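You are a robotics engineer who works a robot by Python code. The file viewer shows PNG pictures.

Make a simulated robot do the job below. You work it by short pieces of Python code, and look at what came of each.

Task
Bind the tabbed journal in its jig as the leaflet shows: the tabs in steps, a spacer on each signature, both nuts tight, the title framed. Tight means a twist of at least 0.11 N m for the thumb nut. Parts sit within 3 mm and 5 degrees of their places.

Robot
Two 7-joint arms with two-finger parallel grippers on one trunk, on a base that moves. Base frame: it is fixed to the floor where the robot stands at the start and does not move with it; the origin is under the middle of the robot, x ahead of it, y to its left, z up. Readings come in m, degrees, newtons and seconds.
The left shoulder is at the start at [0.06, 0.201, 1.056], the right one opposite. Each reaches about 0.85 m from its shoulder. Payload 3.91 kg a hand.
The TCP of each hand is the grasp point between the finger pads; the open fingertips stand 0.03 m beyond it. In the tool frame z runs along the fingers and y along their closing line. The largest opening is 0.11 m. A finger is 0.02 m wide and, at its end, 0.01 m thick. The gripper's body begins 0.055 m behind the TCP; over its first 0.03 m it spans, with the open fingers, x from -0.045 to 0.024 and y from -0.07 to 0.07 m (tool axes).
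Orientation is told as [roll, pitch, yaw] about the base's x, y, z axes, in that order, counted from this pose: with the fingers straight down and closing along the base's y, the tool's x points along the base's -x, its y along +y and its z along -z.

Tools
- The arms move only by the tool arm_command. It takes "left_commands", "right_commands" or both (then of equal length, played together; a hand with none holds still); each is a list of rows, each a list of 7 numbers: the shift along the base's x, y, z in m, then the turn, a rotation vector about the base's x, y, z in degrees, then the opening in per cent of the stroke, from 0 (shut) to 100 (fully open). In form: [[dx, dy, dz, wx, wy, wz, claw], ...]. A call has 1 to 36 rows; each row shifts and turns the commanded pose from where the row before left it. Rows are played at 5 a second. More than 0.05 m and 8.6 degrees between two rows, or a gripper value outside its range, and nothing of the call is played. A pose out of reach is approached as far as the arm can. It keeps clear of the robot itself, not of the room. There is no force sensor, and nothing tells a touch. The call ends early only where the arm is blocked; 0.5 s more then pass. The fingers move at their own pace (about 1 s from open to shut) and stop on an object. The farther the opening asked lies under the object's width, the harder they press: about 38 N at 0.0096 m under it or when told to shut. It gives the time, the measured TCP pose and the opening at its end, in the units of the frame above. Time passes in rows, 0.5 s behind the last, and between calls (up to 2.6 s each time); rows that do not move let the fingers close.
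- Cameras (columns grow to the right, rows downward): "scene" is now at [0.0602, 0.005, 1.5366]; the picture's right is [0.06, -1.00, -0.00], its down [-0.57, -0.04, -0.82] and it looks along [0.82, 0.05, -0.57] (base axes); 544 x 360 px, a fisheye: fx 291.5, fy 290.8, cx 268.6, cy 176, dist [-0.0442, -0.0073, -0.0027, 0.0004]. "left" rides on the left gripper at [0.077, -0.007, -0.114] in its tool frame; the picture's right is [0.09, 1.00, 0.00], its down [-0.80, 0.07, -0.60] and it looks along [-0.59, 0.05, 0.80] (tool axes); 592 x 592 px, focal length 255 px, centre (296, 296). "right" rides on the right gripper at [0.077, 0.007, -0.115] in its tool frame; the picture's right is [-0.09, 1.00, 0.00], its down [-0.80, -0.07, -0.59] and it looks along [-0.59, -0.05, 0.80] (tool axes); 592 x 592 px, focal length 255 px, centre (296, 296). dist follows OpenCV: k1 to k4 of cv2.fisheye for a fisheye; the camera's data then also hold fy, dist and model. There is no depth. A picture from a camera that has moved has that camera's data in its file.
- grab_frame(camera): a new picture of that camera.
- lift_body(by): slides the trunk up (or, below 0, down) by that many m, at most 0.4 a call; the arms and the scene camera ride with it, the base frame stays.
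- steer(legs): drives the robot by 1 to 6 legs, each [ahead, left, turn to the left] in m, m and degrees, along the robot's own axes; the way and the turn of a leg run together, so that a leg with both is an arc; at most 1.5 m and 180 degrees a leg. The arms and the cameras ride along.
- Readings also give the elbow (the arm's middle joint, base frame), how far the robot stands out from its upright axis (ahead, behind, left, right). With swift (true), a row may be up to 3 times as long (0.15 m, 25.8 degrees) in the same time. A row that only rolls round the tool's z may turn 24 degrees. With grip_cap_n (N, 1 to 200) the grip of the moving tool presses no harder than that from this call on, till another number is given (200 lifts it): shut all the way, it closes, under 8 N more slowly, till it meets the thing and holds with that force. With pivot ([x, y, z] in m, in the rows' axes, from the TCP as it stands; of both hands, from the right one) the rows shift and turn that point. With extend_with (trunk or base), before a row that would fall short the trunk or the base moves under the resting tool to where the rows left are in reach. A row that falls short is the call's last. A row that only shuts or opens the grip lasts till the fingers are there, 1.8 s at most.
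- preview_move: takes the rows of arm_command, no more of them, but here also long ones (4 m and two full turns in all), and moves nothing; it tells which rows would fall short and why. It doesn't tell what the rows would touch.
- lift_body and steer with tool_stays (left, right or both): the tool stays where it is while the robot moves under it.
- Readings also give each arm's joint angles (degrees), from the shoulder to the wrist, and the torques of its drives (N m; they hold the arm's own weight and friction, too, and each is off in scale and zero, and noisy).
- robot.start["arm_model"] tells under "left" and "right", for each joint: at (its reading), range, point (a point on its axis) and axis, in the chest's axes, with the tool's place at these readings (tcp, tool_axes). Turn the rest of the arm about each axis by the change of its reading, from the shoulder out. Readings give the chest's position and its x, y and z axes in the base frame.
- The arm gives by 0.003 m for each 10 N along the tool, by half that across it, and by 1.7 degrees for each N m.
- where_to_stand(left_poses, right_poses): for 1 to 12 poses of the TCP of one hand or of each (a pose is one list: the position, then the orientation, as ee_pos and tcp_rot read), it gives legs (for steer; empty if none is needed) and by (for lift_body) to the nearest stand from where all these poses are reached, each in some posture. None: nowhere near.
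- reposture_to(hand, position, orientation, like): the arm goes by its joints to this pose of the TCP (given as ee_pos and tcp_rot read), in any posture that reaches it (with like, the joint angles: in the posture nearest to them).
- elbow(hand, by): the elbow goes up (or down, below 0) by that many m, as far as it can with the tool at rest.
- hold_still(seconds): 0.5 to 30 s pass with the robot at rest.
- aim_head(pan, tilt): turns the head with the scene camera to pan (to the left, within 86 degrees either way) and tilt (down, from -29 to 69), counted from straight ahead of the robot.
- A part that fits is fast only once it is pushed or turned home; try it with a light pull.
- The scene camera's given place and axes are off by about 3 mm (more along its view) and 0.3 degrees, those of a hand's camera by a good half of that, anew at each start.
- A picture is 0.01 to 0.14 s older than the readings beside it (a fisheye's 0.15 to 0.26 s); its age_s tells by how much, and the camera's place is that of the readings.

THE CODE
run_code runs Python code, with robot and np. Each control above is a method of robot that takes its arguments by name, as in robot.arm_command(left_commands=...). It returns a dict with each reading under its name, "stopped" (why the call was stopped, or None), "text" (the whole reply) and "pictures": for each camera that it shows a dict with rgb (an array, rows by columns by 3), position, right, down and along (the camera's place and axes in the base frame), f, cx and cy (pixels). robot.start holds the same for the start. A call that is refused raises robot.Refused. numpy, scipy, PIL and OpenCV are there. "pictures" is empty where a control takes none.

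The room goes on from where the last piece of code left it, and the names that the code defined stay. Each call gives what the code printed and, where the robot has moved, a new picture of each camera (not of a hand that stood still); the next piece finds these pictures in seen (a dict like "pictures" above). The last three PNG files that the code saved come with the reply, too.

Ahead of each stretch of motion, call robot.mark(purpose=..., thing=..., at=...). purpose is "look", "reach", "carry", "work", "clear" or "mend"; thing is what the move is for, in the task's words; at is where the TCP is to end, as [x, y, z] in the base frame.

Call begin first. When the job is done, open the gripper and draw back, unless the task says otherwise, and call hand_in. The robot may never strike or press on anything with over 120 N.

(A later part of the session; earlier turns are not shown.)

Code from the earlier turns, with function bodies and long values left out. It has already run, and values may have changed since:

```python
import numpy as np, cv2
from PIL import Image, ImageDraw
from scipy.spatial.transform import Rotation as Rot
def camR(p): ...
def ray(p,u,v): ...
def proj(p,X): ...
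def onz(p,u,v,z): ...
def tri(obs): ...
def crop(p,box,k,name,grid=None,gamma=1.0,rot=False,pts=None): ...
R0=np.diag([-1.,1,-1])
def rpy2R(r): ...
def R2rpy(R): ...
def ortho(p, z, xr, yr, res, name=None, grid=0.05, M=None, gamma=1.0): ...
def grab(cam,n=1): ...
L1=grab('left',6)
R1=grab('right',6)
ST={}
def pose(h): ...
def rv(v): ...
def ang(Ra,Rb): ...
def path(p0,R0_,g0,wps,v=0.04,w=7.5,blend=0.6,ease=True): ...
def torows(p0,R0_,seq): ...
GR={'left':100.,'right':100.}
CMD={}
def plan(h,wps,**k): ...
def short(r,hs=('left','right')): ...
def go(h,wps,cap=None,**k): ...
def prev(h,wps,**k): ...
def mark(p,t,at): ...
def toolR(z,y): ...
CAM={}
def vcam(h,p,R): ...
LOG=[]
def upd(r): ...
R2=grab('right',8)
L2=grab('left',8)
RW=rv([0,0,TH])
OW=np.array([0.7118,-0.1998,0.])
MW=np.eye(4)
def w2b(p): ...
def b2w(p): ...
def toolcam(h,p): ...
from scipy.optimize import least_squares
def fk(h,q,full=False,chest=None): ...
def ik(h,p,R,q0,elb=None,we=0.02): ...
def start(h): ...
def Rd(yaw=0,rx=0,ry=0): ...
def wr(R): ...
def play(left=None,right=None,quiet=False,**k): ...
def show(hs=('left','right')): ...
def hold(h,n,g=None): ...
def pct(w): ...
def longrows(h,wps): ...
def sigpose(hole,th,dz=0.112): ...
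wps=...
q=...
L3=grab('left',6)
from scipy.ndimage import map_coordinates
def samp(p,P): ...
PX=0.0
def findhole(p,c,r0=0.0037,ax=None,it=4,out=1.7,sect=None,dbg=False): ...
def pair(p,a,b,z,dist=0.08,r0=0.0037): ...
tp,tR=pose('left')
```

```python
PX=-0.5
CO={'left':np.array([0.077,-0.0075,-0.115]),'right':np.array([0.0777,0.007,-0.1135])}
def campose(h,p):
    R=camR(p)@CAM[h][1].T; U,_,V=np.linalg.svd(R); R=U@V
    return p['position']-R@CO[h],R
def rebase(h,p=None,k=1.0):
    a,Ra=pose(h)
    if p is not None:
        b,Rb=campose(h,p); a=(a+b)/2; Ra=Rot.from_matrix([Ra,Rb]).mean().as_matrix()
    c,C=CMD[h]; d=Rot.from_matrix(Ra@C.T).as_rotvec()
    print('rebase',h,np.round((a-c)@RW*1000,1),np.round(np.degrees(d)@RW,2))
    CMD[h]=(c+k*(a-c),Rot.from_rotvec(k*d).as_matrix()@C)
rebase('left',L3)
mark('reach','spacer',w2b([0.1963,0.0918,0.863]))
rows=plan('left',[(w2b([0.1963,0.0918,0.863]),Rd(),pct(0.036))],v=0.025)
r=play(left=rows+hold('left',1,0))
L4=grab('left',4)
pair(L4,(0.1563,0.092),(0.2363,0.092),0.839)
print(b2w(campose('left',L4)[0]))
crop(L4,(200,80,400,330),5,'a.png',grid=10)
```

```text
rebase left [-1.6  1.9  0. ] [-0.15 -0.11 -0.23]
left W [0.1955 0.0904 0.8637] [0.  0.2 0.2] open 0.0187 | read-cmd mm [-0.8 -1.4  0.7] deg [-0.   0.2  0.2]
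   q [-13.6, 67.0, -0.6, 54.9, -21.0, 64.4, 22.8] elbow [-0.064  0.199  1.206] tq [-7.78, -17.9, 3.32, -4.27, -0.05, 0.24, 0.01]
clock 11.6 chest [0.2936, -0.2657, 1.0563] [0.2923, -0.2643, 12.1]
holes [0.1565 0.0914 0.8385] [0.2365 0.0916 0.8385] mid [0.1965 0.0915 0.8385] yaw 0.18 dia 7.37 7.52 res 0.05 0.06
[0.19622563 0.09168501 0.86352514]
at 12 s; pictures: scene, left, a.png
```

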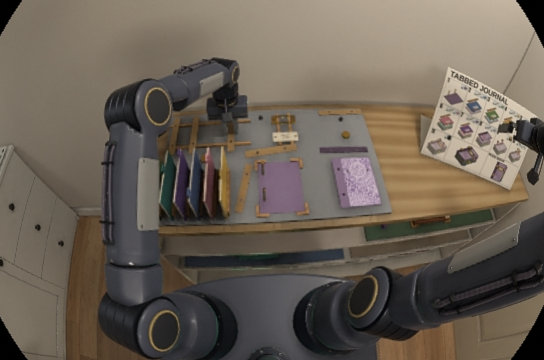

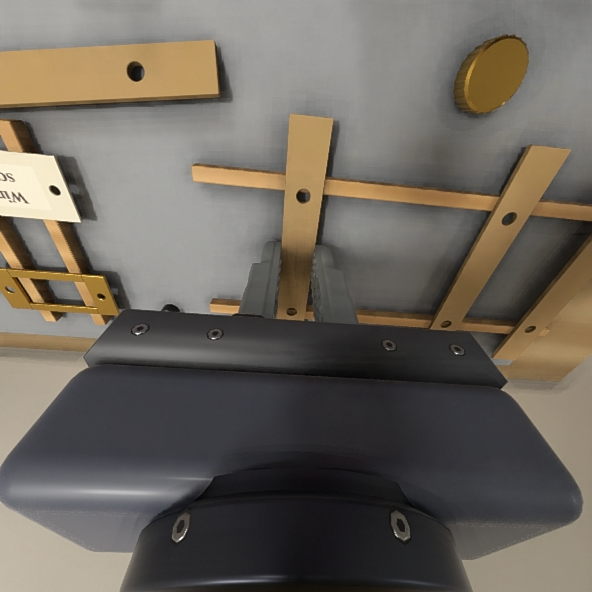

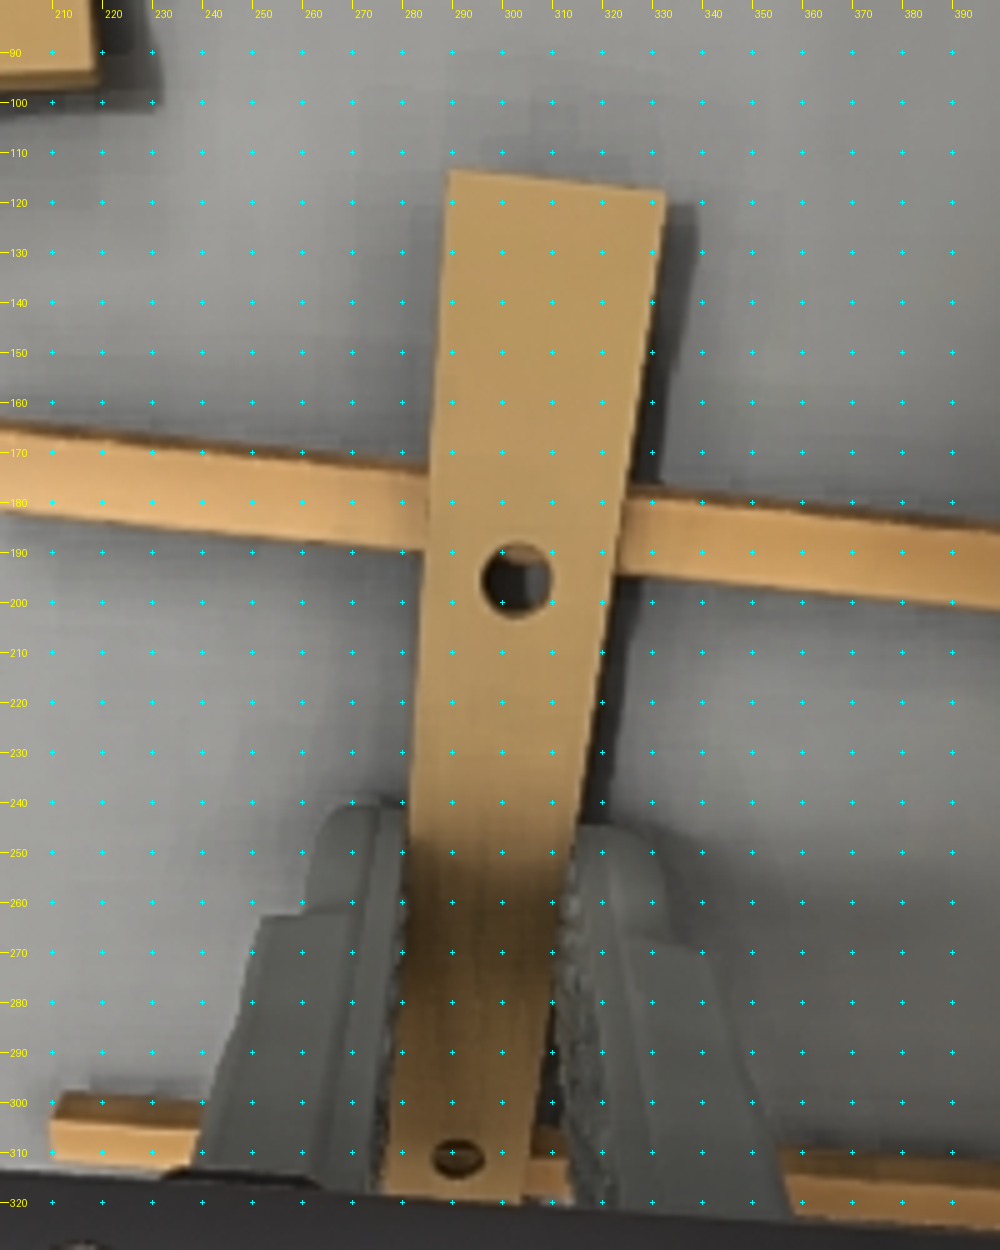

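```python
rebase('right',R2)
mark('reach','blue signature',w2b([-0.014,0.172,0.95]))
lr=plan('left',[(w2b([0.1963,0.0918,0.90]),Rd(),0,0.03),(w2b([0.18,0.14,0.98]),Rd(),0),(w2b([0.10,0.46,1.02]),Rd(),0)])
rr=plan('right',[(w2b([-0.03,-0.1,1.09]),Rd(),pct(0.05)),(w2b([-0.014,0.13,1.04]),Rd(),pct(0.026)),(w2b([-0.014,0.172,1.005]),Rd(),pct(0.026),0.025)])
print(len(lr),len(rr))
lr2=lr+[[0,0,0,0,0,0,0]]*(len(rr)-len(lr))
pv=robot.preview_move(left_commands=lr2,right_commands=rr); print(pv['text'])
if pv['text'].startswith('every'):
    r=play(left=lr,right=rr)
    R3=grab('right',6); L5=grab('left',4)
    ortho(R3,0.936,(-0.11,0.08),(0.07,0.32),0.0002,'a.png',grid=0.01,M=MW)
    print(b2w(campose('right',R3)[0]),wr(campose('right',R3)[1]))
```

```text
rebase right [ 0.1  0.1 -0.3] [-0.07 -0.03  0.  ]
14 23
every row is in reach
left W [0.0995 0.4573 1.0223] [0.3 0.1 0.2] open 0.0187 | read-cmd mm [-0.5 -2.7  2.3] deg [0.3 0.1 0.2]
   q [16.2, 33.5, -3.9, 64.2, -17.6, 76.0, -16.8] elbow [-0.192  0.368  1.301] tq [-5.9, -14.98, 3.28, -5.01, -0.05, 0.23, 0.02]
right W [-0.0144  0.1718  1.0083] [-0.  -0.1 -0.4] open 0.0262 | read-cmd mm [-0.4 -0.2  3.3] deg [-0.  -0.1 -0.4]
   q [-31.6, 54.7, 28.1, 74.1, -36.2, 75.9, 69.1] elbow [-0.131 -0.111  1.29 ] tq [-3.85, -16.53, 3.75, -5.08, 0.11, 0.1, -0.05]
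clock 17.3 chest [0.2946, -0.264, 1.0568] [0.2923, -0.2643, 12.1]
[-0.01398432  0.17127073  1.00662995] [-0.06 -0.16 -0.33]
at 17 s; pictures: scene, right, left, a.png
```

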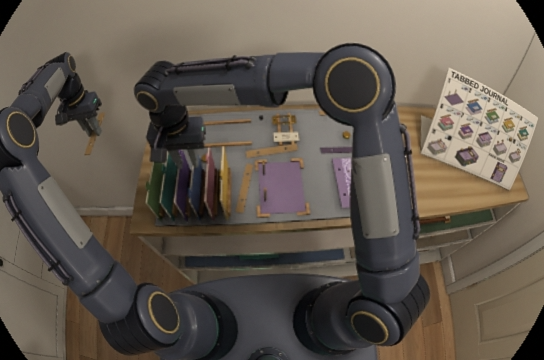

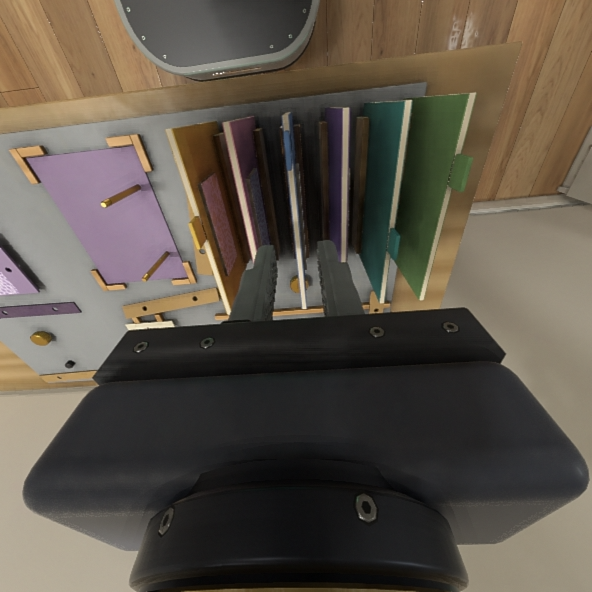

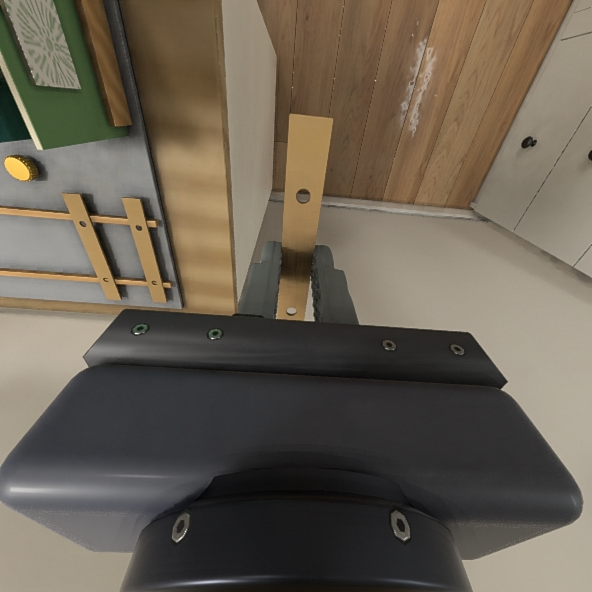

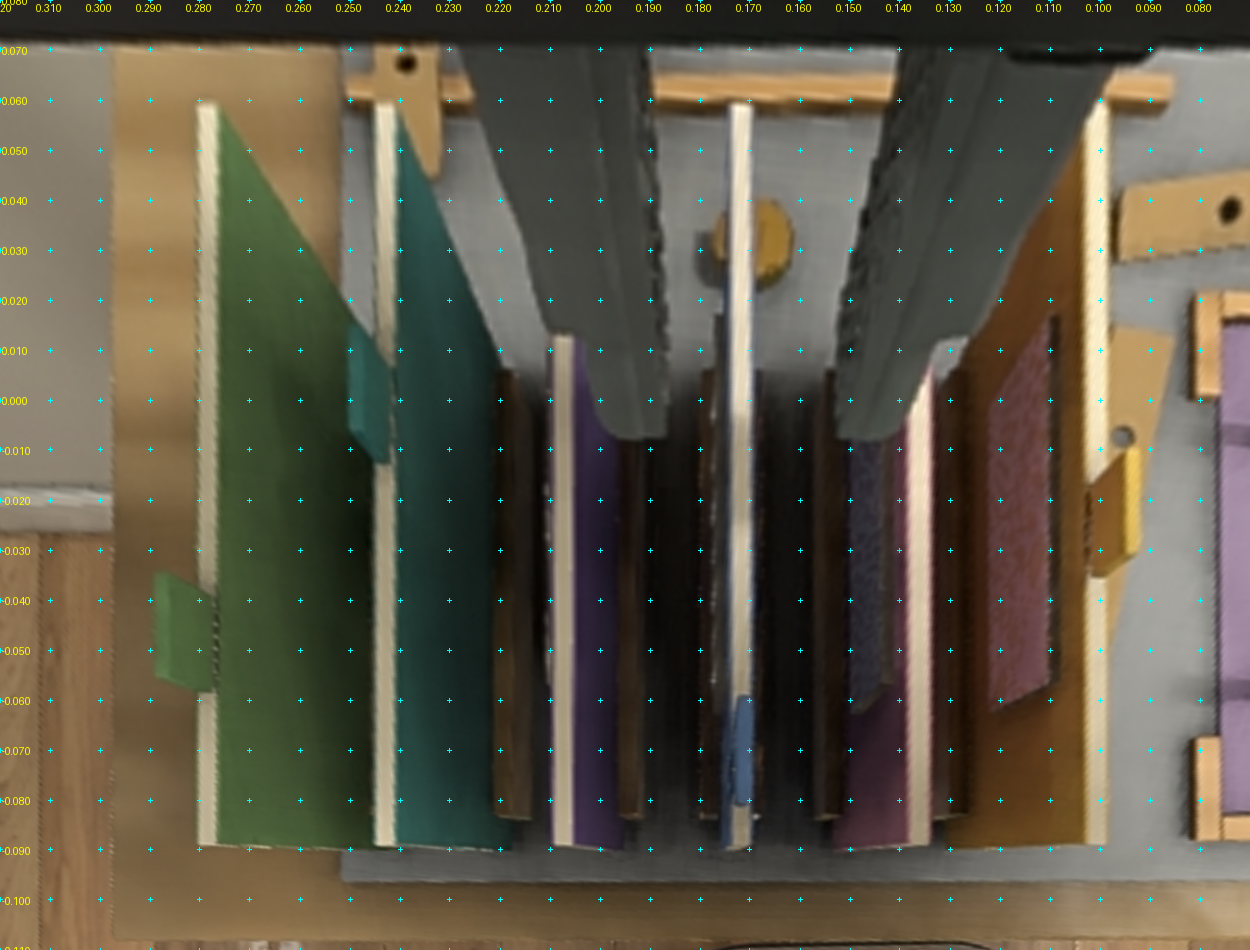

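```python
My=np.eye(4); My[:3,:3]=RW@np.array([[0,1,0],[0,0,1],[1,0,0]]); My[:3,3]=OW
ortho(L5,0.2835,(0.81,0.96),(-0.02,0.10),0.0002,'a.png',grid=0.01,M=My,gamma=0.7)
ortho(R3,0.103,(0.81,0.96),(-0.11,0.08),0.0002,'b.png',grid=0.01,M=My,gamma=0.7)
crop(R3,(80,170,200,290),9,'c.png',grid=10)
pair(L5,(0.06,0.457),(0.14,0.457),0.997)
```

```text
holes [0.0611 0.4573 0.9961] [0.1411 0.4573 0.9961] mid [0.1011 0.4573 0.9961] yaw 0.00 dia 7.66 7.53 res 0.04 0.09
at 17 s; pictures: a.png, b.png, c.png
```

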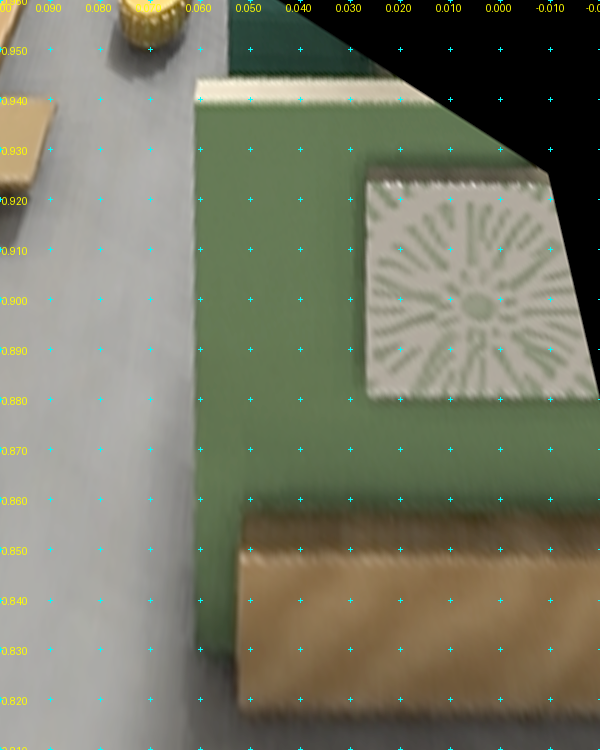

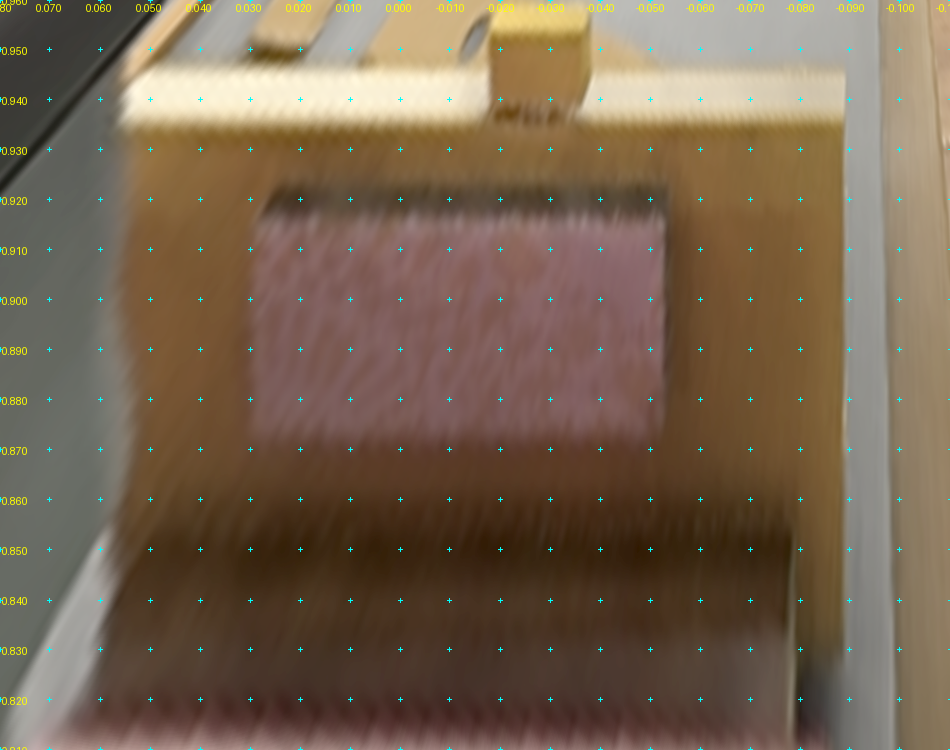

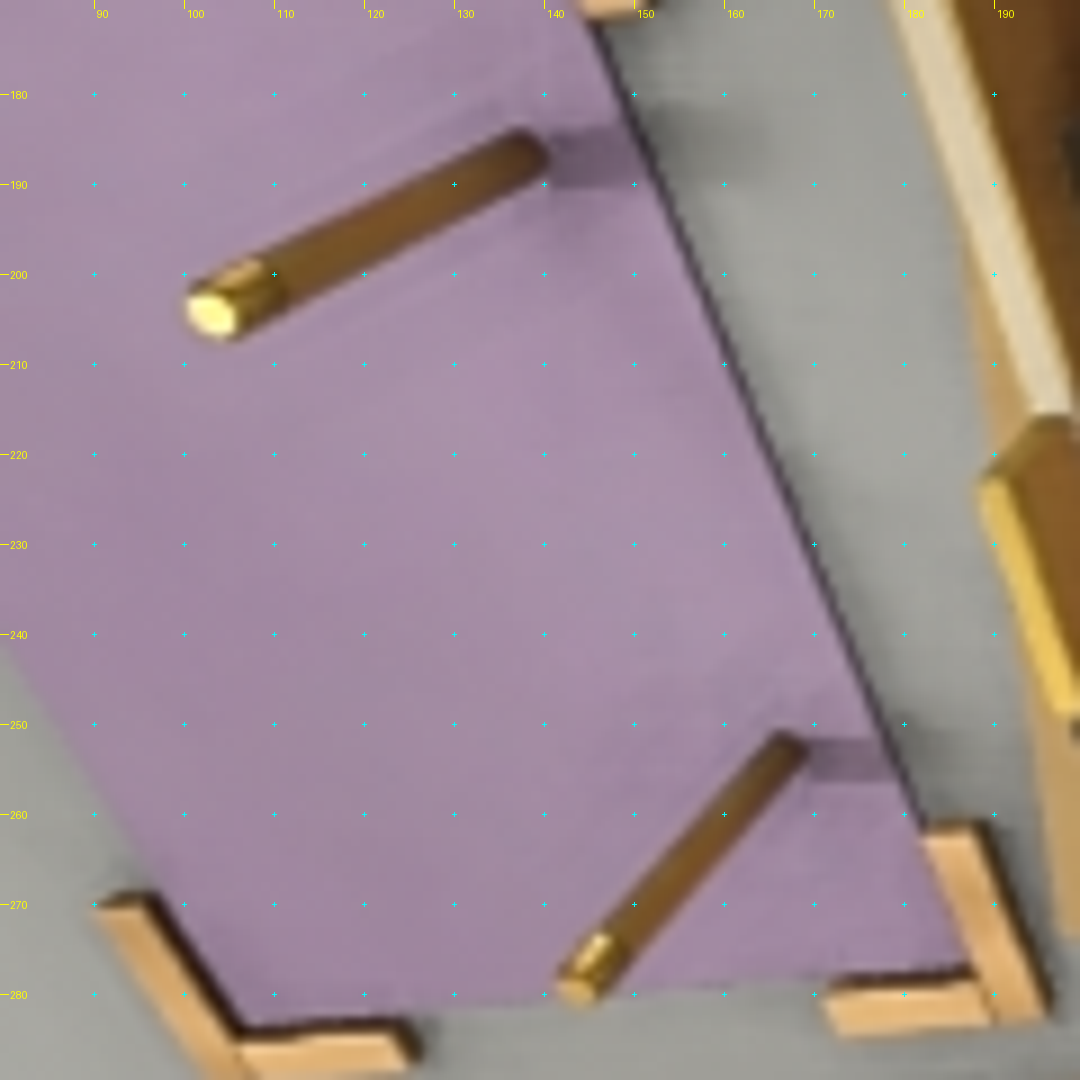

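```python
mark('reach','blue signature',w2b([-0.0145,0.173,0.93]))
rows=plan('right',[(w2b([-0.0145,0.1733,0.928]),Rd(0.3),pct(0.024))],v=0.03)
r=play(right=rows+hold('right',1,0))
R4=grab('right',4)
print(b2w(campose('right',R4)[0]),wr(campose('right',R4)[1]))
crop(R4,(180,20,420,330),4,'a.png',grid=20,gamma=0.7)
```

```text
right W [-0.0127  0.1734  0.9281] [-0.1 -0.1  0. ] open 0.007 | read-cmd mm [1.8 0.1 0.1] deg [-0.1 -0.1 -0.3]
   q [-30.2, 60.8, 25.5, 78.7, -40.0, 65.9, 71.3] elbow [-0.109 -0.098  1.263] tq [-4.15, -17.77, 3.85, -4.55, 0.02, 0.04, -0.03]
clock 19.2 chest [0.2947, -0.2638, 1.0573] [0.2923, -0.2643, 12.1]
[-0.01232252  0.17277759  0.92924927] [-0.11 -0.1   0.05]
at 19 s; pictures: scene, right, a.png
```

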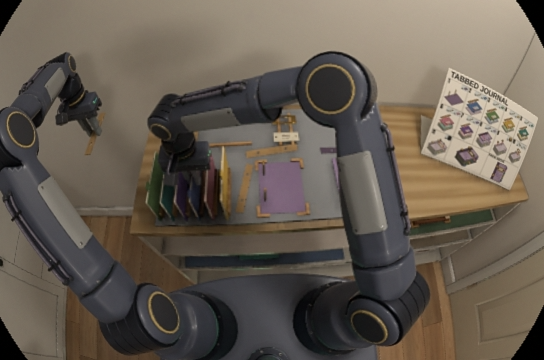

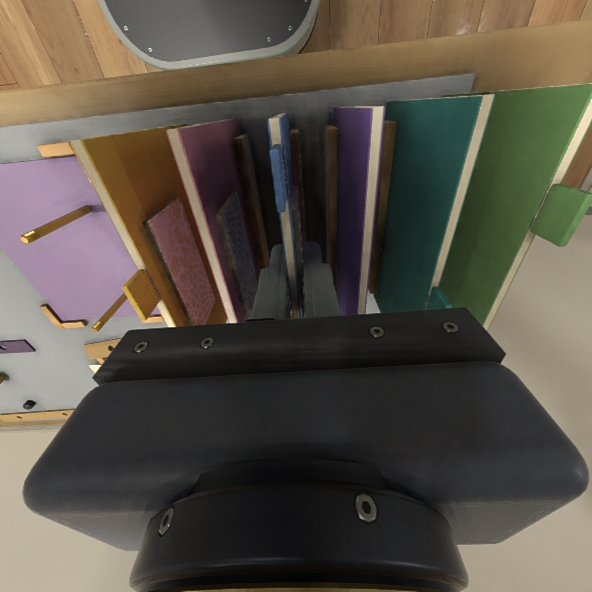

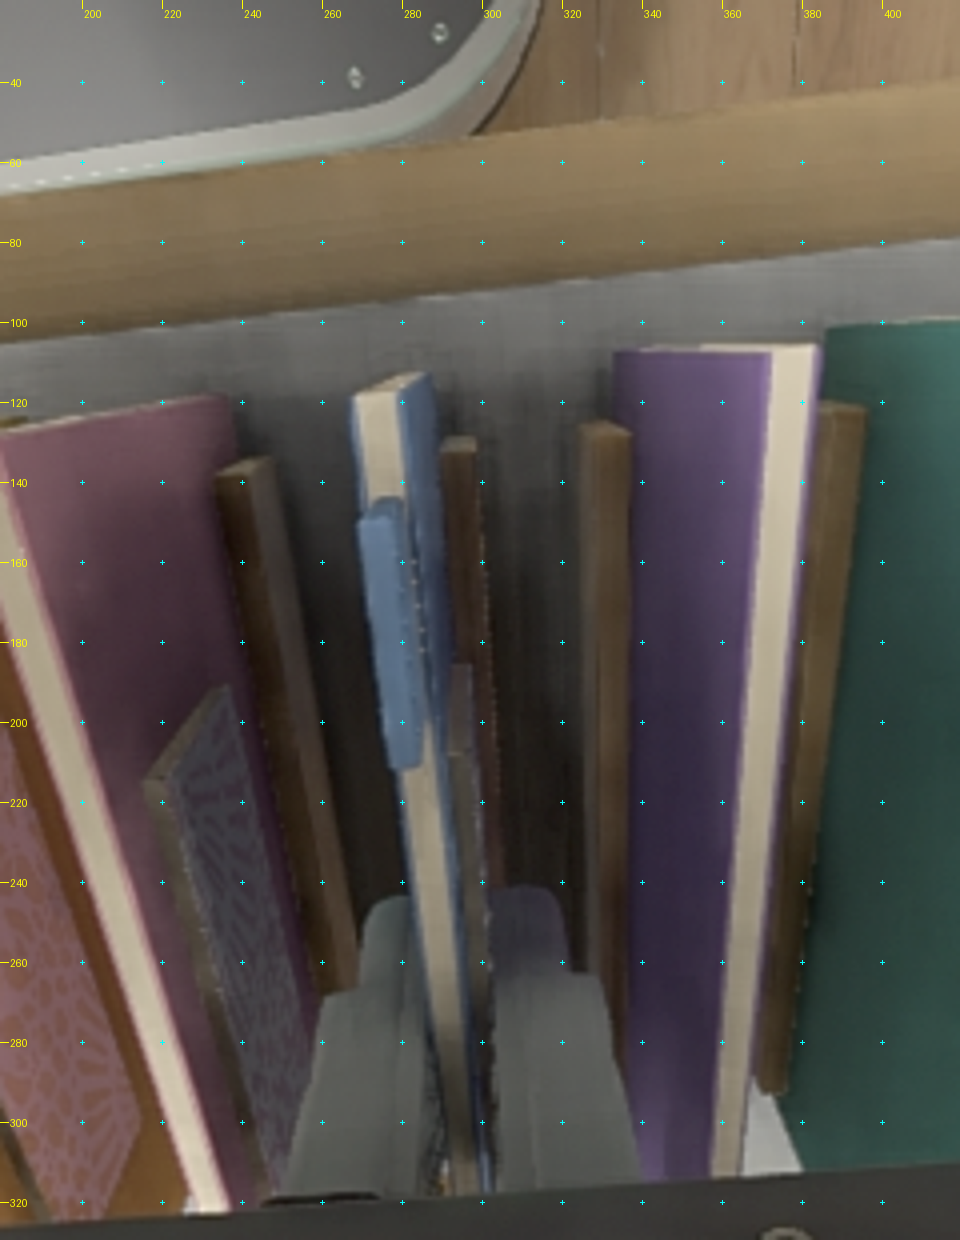

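```python
def sigpose(hole,th,inh,yaw=0):
    R=RW@rv([0,0,yaw])@rv([90-th,0,0])@R0; return w2b(hole)-R@inh,R
INH=np.array([0.0025,0.001,0.094])
pS,RS=sigpose([0,-0.022,0.902],4,INH)
mark('carry','blue signature',pS)
c=b2w(CMD['right'][0])
rr=plan('right',[(w2b([c[0],c[1],0.975]),None,0,0.025),(w2b([c[0],c[1],1.075]),None,0),(w2b([-0.007,0.03,1.065]),Rd(rx=28),0),(pS+[0,0,0.025],RS,0),(pS,RS,0,0.015)])
OBS=w2b([0.045,0.045,0.94])
lr=plan('left',[(w2b([0.06,0.11,1.02]),Rd(),0),(w2b([0.045,0.045,1.0]),Rd(),0),(OBS,Rd(),0,0.025)])
n0=len(rr)+3-len(lr); print(len(rr),len(lr),n0)
lr=hold('left',max(n0,9))+lr
rr=rr+hold('right',len(lr)-len(rr))
pv=robot.preview_move(left_commands=lr,right_commands=rr); print(pv['text'])
if pv['text'].startswith('every'):
    r=play(left=lr,right=rr)
    L6=grab('left',6); R5=grab('right',6)
    crop(L6,(130,40,330,300),5,'a.png',grid=10)
    crop(R5,(190,20,400,320),4,'b.png',grid=20)
```

```text
19 15 7
every row is in reach
left W [0.0444 0.0436 0.9421] [-0.1  0.2  0.2] open 0.0187 | read-cmd mm [-0.6 -1.4  2.1] deg [-0.1  0.2  0.2]
   q [-24.6, 43.8, 2.3, 91.1, -23.5, 56.7, 40.7] elbow [-0.156  0.215  1.322] tq [-5.91, -13.17, 3.79, -3.99, -0.04, 0.25, 0.01]
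right W [ 0.0054 -0.1132  0.9079] [86.   0.4 -0.4] open 0.0071 | read-cmd mm [2.9 2.6 0.3] deg [ 0.   0.4 -0.4]
   q [67.7, 76.0, 61.3, 102.1, 0.3, 53.4, -21.2] elbow [-0.236 -0.494  1.028] tq [-3.49, -13.79, 6.54, 1.63, 1.06, 0.38, 0.01]
clock 25.2 chest [0.2937, -0.2651, 1.0566] [0.2923, -0.2643, 12.1]
at 25 s; pictures: scene, right, left, a.png, b.png
```

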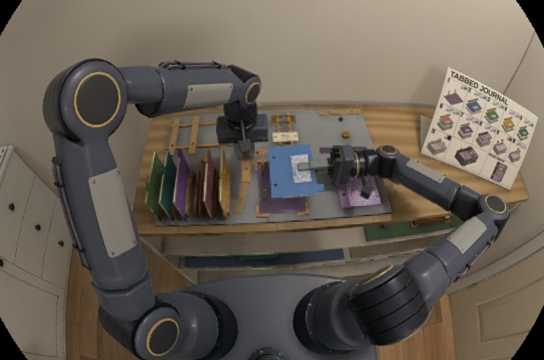

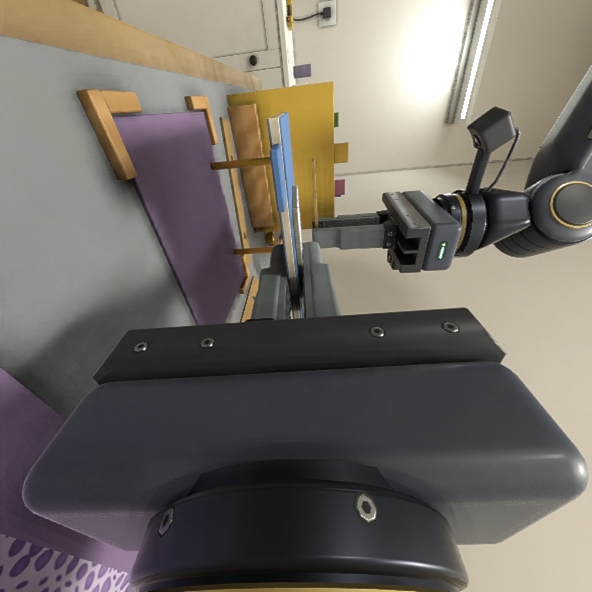

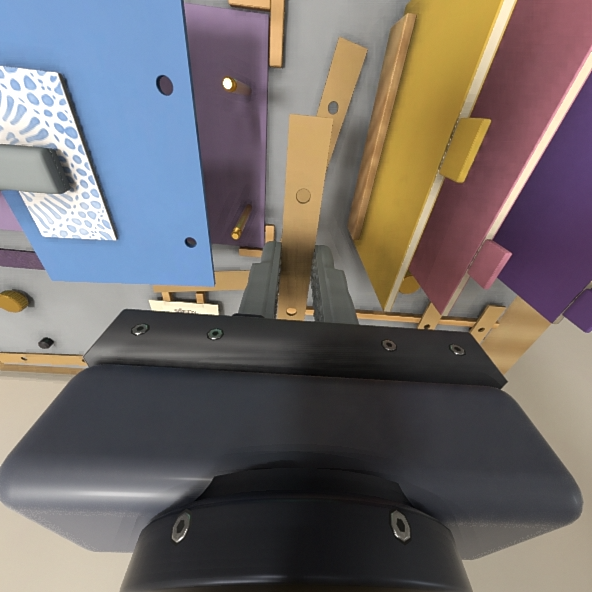

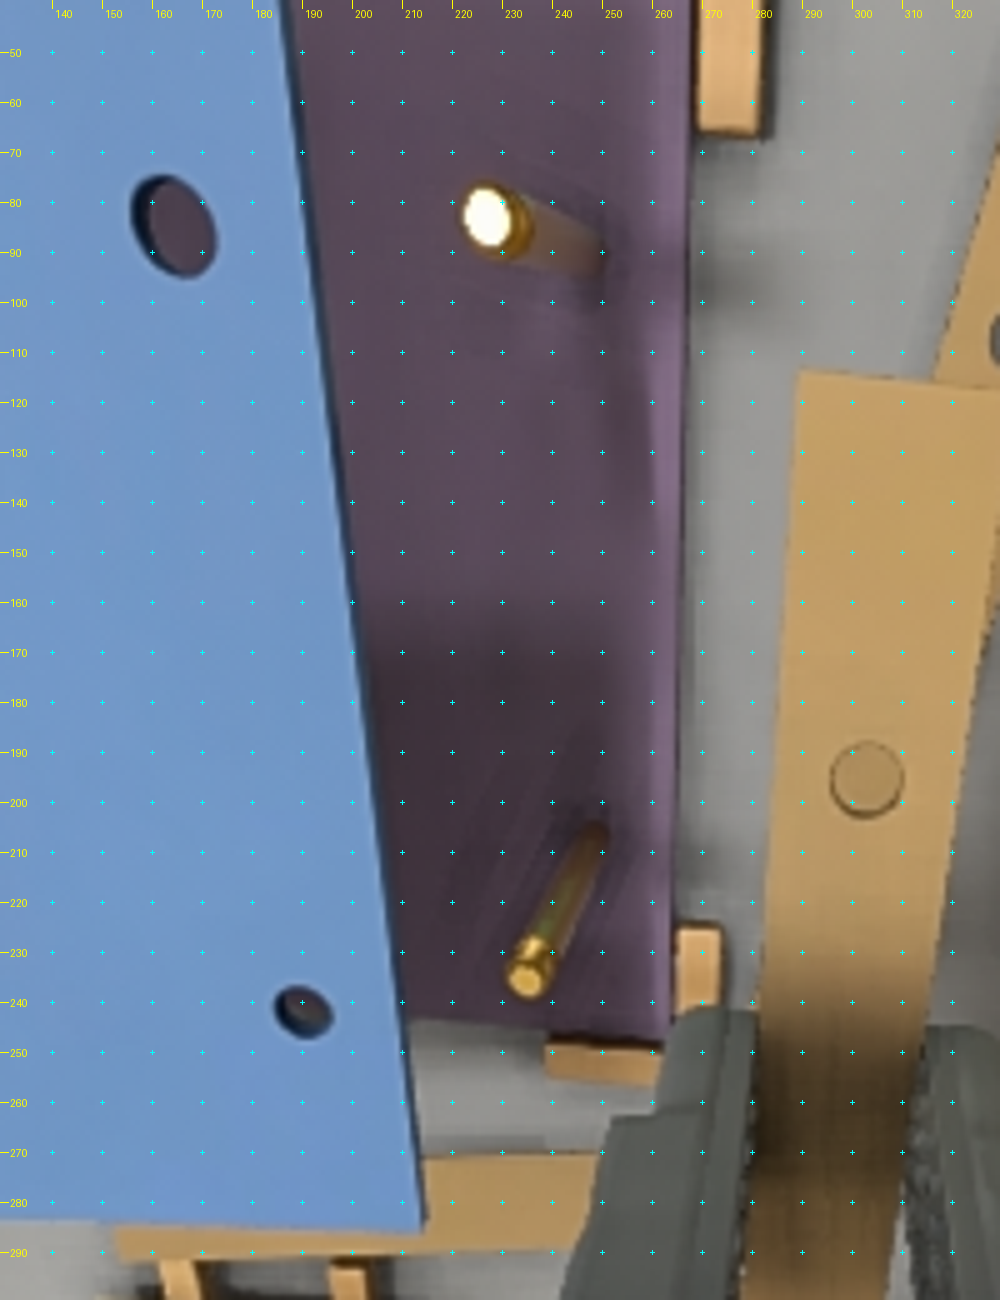

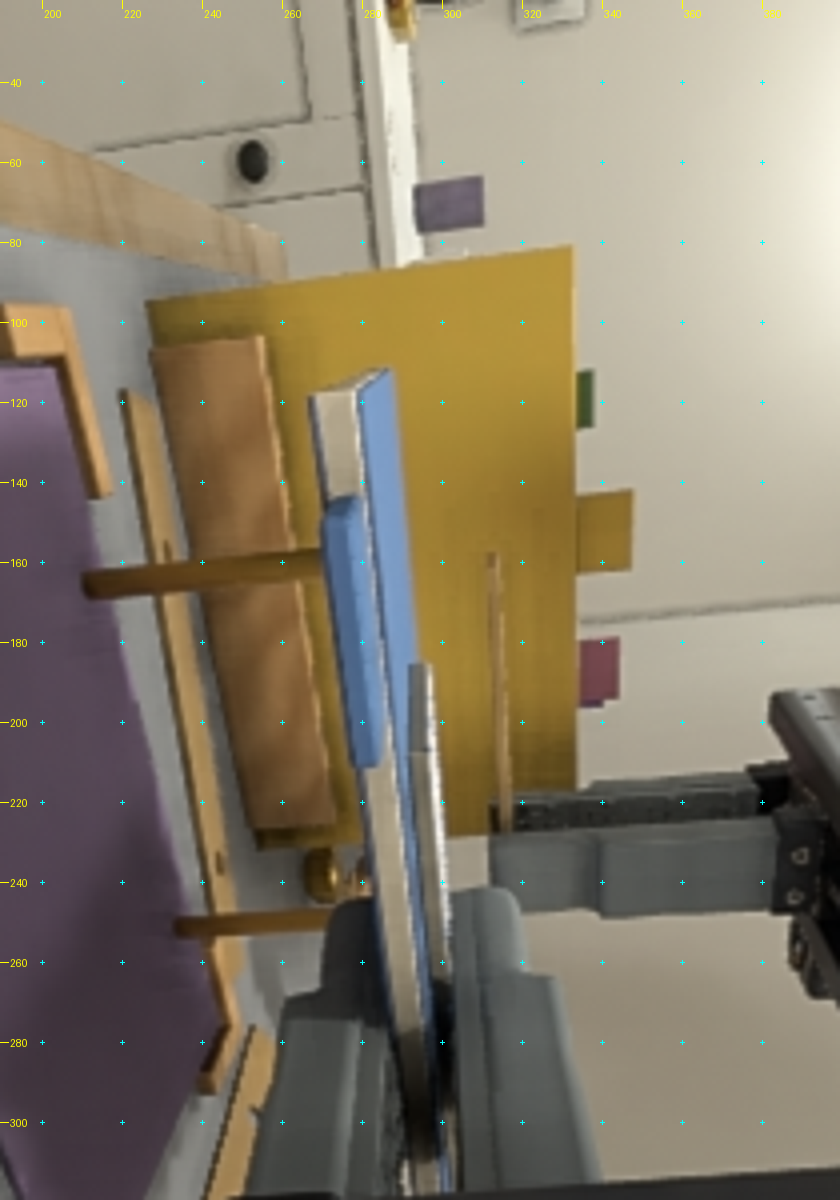

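```python
def patch(p,c,half=0.008,res=0.00004,name=None,gamma=1.0,circ=()):
    n=int(2*half/res); g=(np.arange(n)-n/2+0.5)*res
    Xg,Yg=np.meshgrid(-g,-g,indexing='ij')
    P=np.asarray(c)+Xg[...,None]*RW[:,0]+Yg[...,None]*RW[:,1]
    uv=(proj(p,P)+PX).astype(np.float32)
    img=cv2.remap(p['rgb'],uv[...,0],uv[...,1],cv2.INTER_CUBIC)
    if gamma!=1: img=(255*(img/255.)**gamma).astype(np.uint8)
    im=Image.fromarray(img); d=ImageDraw.Draw(im)
    for cc,rad,col in circ:
        # circle centred on base point cc (any height), drawn as seen from the camera
        t=np.linspace(0,2*np.pi,49); Q=np.asarray(cc)+rad*(np.cos(t)[:,None]*RW[:,0]+np.sin(t)[:,None]*RW[:,1])
        C=p['position']; Q=C+(Q-C)*((c[2]-C[2])/(Q[:,2:3]-C[2])); w=(Q-c)@RW
        d.line([(n/2-y/res,n/2-x/res) for x,y,_ in w],fill=col)
    return im
def sheet(ims,name,cols=None):
    cols=cols or len(ims); w,h=ims[0].size; rws=(len(ims)+cols-1)//cols
    o=Image.new('RGB',(w*cols,h*rws))
    for i,m in enumerate(ims): o.paste(m,(w*(i%cols),h*(i//cols)))
    o.save(name)
def blobc(p,c,half=0.003,fr=0.5,it=3):
    c=np.array(c,float); g=np.linspace(-half,half,61); Xg,Yg=np.meshgrid(g,g,indexing='ij')
    for i in range(it):
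        V=samp(p,c+Xg[...,None]*RW[:,0]+Yg[...,None]*RW[:,1]).sum(-1); rr=np.hypot(Xg,Yg)
        hi=np.median(V[rr<0.001]); lo=np.median(V[(rr>0.0025)&(rr<0.003)])
        m=(V>lo+fr*(hi-lo))
        from scipy.ndimage import label
        lb,_=label(m); m=(lb==lb[30,30])&(rr<half)
        c=c+Xg[m].mean()*RW[:,0]+Yg[m].mean()*RW[:,1]
    return c,2*np.sqrt(m.sum()/np.pi)*(g[1]-g[0])*1000
def posts(p,ga,gb):
    C=p['position']; a,da=blobc(p,ga); b,db=blobc(p,gb); k=0.08/np.linalg.norm(a-b); a=C+(a-C)*k; b=C+(b-C)*k
    A_,B_=b2w(a),b2w(b); d=B_-A_
    print('posts',np.round(A_,4),np.round(B_,4),'mid',np.round((A_+B_)/2,4),'yaw %.2f'%np.degrees(np.arctan2(d[1],d[0])),'dia %.2f %.2f'%(da*k,db*k)); return A_,B_
PA,PB=posts(L6,onz(L6,227.5,83.5,0.89),onz(L6,235.5,236,0.89))
ga=b2w(onz(L6,165,85.5,0.902)); gb=b2w(onz(L6,190.7,242.3,0.902))
HA,HB=pair(L6,ga[:2],gb[:2],0.902)
pair(L6,(0.005,0.044),(0.085,0.044),0.916)
print(findhole(L6,onz(L6,333.5,107.5,0.829)), b2w(findhole(L6,onz(L6,333.5,107.5,0.829))[0]))
print(b2w(campose('left',L6)[0]),wr(campose('left',L6)[1]),b2w(campose('right',R5)[0]),wr(campose('right',R5)[1]))
sheet([patch(L6,w2b(q),circ=[(w2b(q),0.002,'red'),(w2b(q),0.003,'cyan')]) for q in (PA,PB)]+[patch(L6,w2b(q),circ=[(w2b(q),0.00365,'red')]) for q in (HA,HB)],'a.png',2)
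print(b2w(onz(L6,188.5,40,0.902)),b2w(onz(L6,214,286,0.902)))
```

```text
posts [-0.0391  0.0012  0.8936] [0.0409 0.0009 0.8936] mid [0.0009 0.0011 0.8936] yaw -0.22 dia 4.31 4.16
holes [-0.0355 -0.0267  0.9011] [ 0.0445 -0.0269  0.9011] mid [ 0.0045 -0.0268  0.9011] yaw -0.13 dia 7.63 7.36 res 0.04 0.05
holes [0.0045 0.0429 0.9171] [0.0845 0.0429 0.9171] mid [0.0445 0.0429 0.9171] yaw 0.00 dia 8.04 7.42 res 0.04 0.08
(array([ 0.66551917, -0.14529801,  0.829     ]), np.float64(3.910978357567123), 0.06365840517288457) [-0.03503105  0.06233144  0.829     ]
[0.04441749 0.04318683 0.94157833] [-0.02  0.09  0.06] [ 0.00579827 -0.11381952  0.90692054] [85.83  0.26 -0.37]
[-0.05196165 -0.01283505  0.902     ] [ 0.07744856 -0.0147906   0.902     ]
at 25 s; pictures: a.png
```

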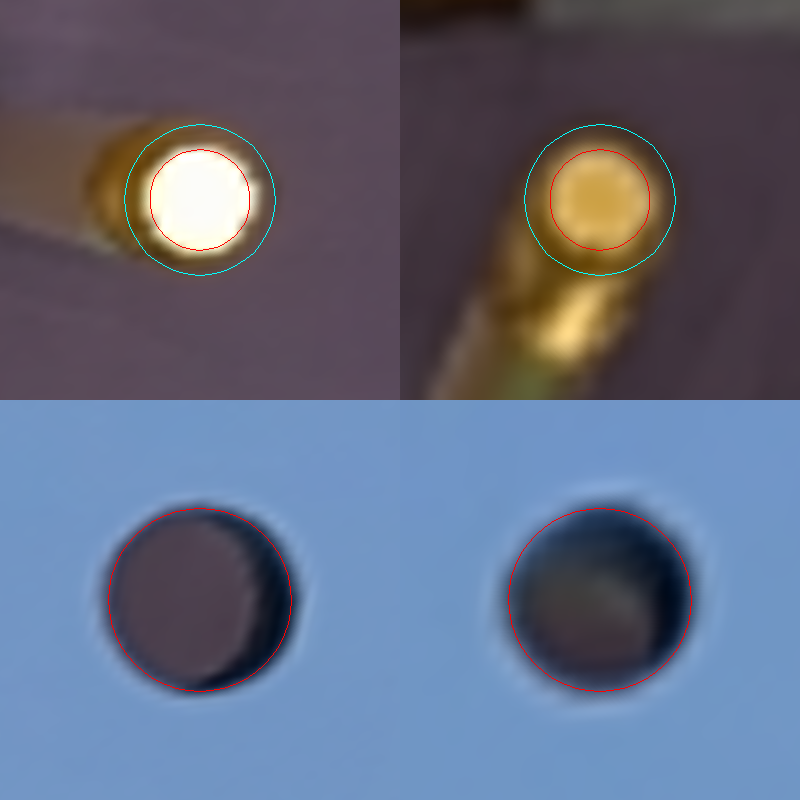

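```python
def nudge(h,d=(0,0,0),rot=(0,0,0),piv=None,base=None):
    p,R=base or CMD[h]; Q=RW@rv(rot)@RW.T
    c=p if piv is None else p+R@np.asarray(piv)
    return c+Q@(p-c)+RW@np.asarray(d,float),Q@R
INH=np.array([0.001,0.001,0.087])
d=(PA+PB-HA-HB)/2
t=nudge('right',[d[0],d[1],0.001],[0,-0.3,-0.09],INH)
mark('carry','blue signature',t[0])
r=go('right',[(*t,0)],v=0.012)
L7=grab('left',6)
def drift(p,q,pts):
    ds=[]
    for c,r0 in pts:
        a=findhole(p,w2b(c),r0)[0]; b=findhole(q,w2b(c),r0)[0]; ds.append((b-a)@RW)
    print('drift mm',np.round(np.array(ds)*1000,2)); return np.mean(ds,0)
def relcam(q,p):
    o=dict(q); o.pop('_lin',None)
    for k in('position','right','down','along'): o[k]=p[k]
    return o
L7r=relcam(L7,L6)
dd=drift(L6,L7r,[((-0.035,0.0623,0.829),0.0038)])
HA,HB=pair(L7r,PA[:2],PB[:2],0.902)
print('need',np.round(((PA+PB-HA-HB)/2+dd)*1000,2))
sheet([patch(L7r,w2b(q),circ=[(w2b(q),0.0037,'red'),(w2b(pp+dd),0.002,'cyan')]) for q,pp in ((HA,PA),(HB,PB))],'a.png',2)
```

```text
right W [-0.0015 -0.0861  0.9101] [86.   0.4 -0.4] open 0.0071 | read-cmd mm [-0.2  1.9  1.5] deg [ 0.    0.7  -0.31]
   q [65.8, 76.9, 60.9, 105.2, 0.5, 48.2, -21.2] elbow [-0.222 -0.491  1.026] tq [-3.16, -13.79, 6.52, 1.68, 0.98, 0.47, 0.01]
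clock 26.3 chest [0.2937, -0.265, 1.0566] [0.2923, -0.2643, 12.1]
drift mm [[-0.07  0.09  0.  ]]
holes [-4.160e-02  6.000e-04  9.026e-01] [3.840e-02 4.000e-04 9.026e-01] mid [-1.600e-03  5.000e-04  9.026e-01] yaw -0.20 dia 7.58 7.35 res 0.03 0.07
need [ 2.44  0.66 -8.97]
at 26 s; pictures: scene, right, a.png
```

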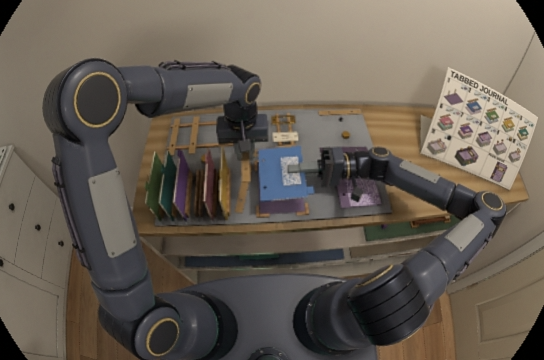

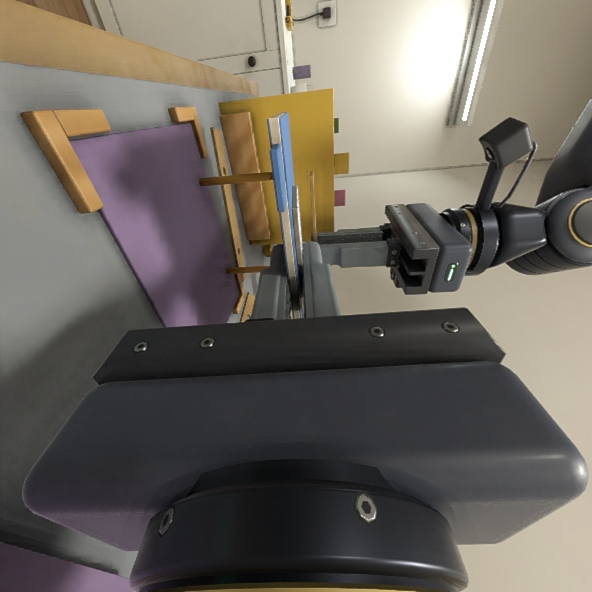

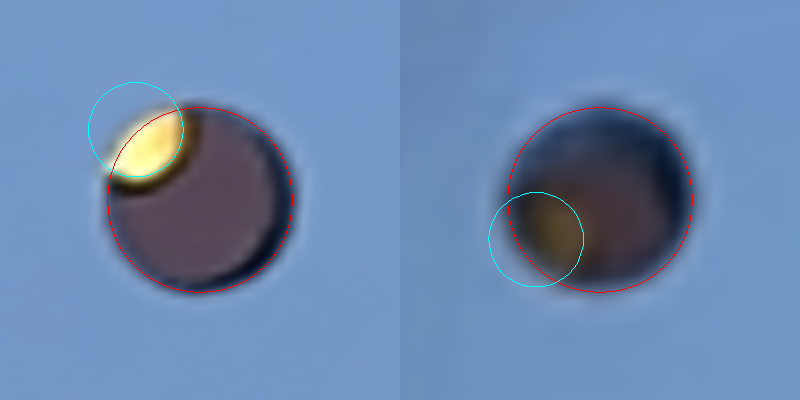

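```python
def chk(ref,PA,PB,pts,z=0.90,n=4,r0=0.0037):
    q=relcam(grab('left',n),ref)
    dd=drift(ref,q,pts) if pts else np.zeros(3)
    C=b2w(ref['position'])
    HA,HB=pair(q,PA[:2],PB[:2],z,r0=r0)
    need=(PA+PB-HA-HB)/2+dd; yaw=np.degrees(np.arctan2((PB-PA)[1],0.08)-np.arctan2((HB-HA)[1],0.08))
    print('need mm',np.round(need*1000,2),'yaw %.2f'%yaw)
    sheet([patch(q,w2b(h_),circ=[(w2b(h_),r0,'red'),(w2b(pp+dd),0.002,'cyan')]) for h_,pp in ((HA,PA),(HB,PB))],'a.png',2)
    return need,yaw,q
t=nudge('right',[0.0022,0.0005,-0.0028])
r=play(right=torows(*CMD['right'],[(*t,0)]))
REFP=[((-0.035,0.0623,0.829),0.0038)]
need,yaw,q=chk(L6,PA,PB,REFP)
```

```text
right W [ 0.002  -0.0865  0.9073] [85.9  0.3 -0.2] open 0.0071 | read-cmd mm [1.1 1.  1.5] deg [-0.1   0.6  -0.11]
   q [65.5, 77.3, 60.6, 104.5, 0.3, 48.4, -21.4] elbow [-0.221 -0.488  1.024] tq [-3.41, -13.78, 6.41, 1.7, 0.94, 0.5, -0.01]
clock 26.8 chest [0.2938, -0.265, 1.0566] [0.2923, -0.2643, 12.1]
drift mm [[-0.13  0.1   0.  ]]
holes [-3.950e-02  4.000e-04  8.995e-01] [4.050e-02 1.000e-04 8.995e-01] mid [5.000e-04 3.000e-04 8.995e-01] yaw -0.23 dia 7.55 7.33 res 0.04 0.07
need mm [ 0.22  0.88 -5.89] yaw 0.01
at 27 s; pictures: scene, right, a.png
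```

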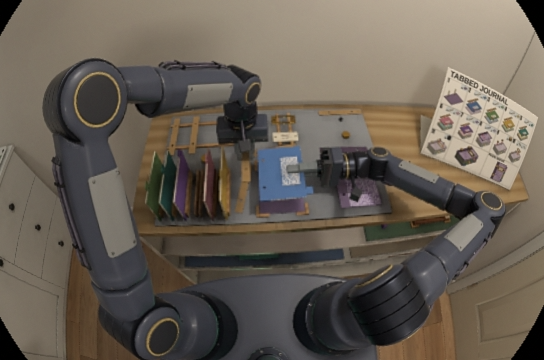

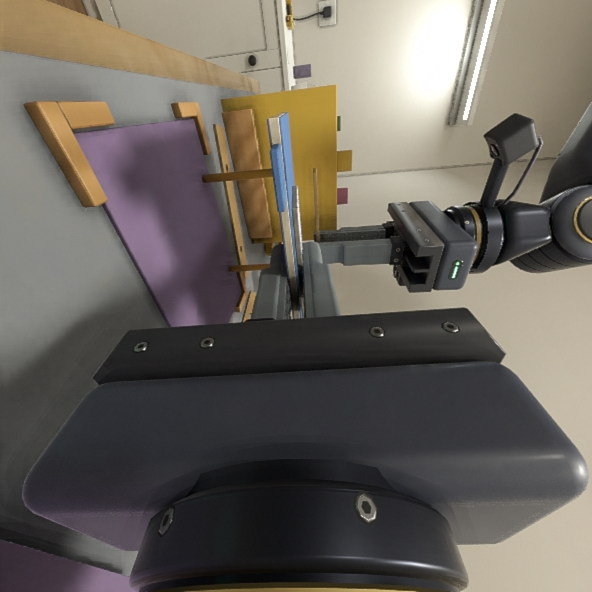

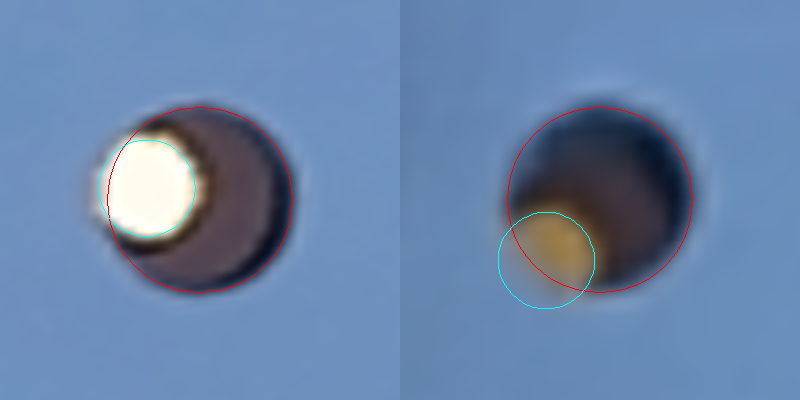

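```python
t1=nudge('right',[0.0002,0.0012,-0.0008]); t2=nudge('right',[0,0,-0.004],base=t1); t3=nudge('right',[0,0,-0.005],base=t2)
r=play(right=torows(*CMD['right'],[(*t1,0),(*t2,0),(*t3,0)]))
need,yaw,q=chk(L6,PA,PB,REFP,z=0.89)
crop(q,(130,40,330,300),4,'b.png',grid=10)
```

```text
right W [ 0.0015 -0.0859  0.8953] [86.   0.3 -0.3] open 0.0071 | read-cmd mm [ 0.4  0.4 -0.7] deg [ 0.    0.6  -0.21]
   q [65.4, 78.6, 59.6, 103.7, -0.3, 48.5, -22.4] elbow [-0.22  -0.489  1.016] tq [-3.87, -14.35, 6.31, 2.11, 0.94, 0.41, 0.05]
clock 27.8 chest [0.2938, -0.265, 1.0566] [0.2923, -0.2643, 12.1]
drift mm [[-0.1   0.09  0.  ]]
holes [-0.0394  0.0014  0.8893] [0.0406 0.001  0.8893] mid [6.000e-04 1.200e-03 8.893e-01] yaw -0.27 dia 7.62 7.71 res 0.04 0.11
need mm [ 0.17 -0.04  4.33] yaw 0.05
at 28 s; pictures: scene, right, a.png, b.png
```

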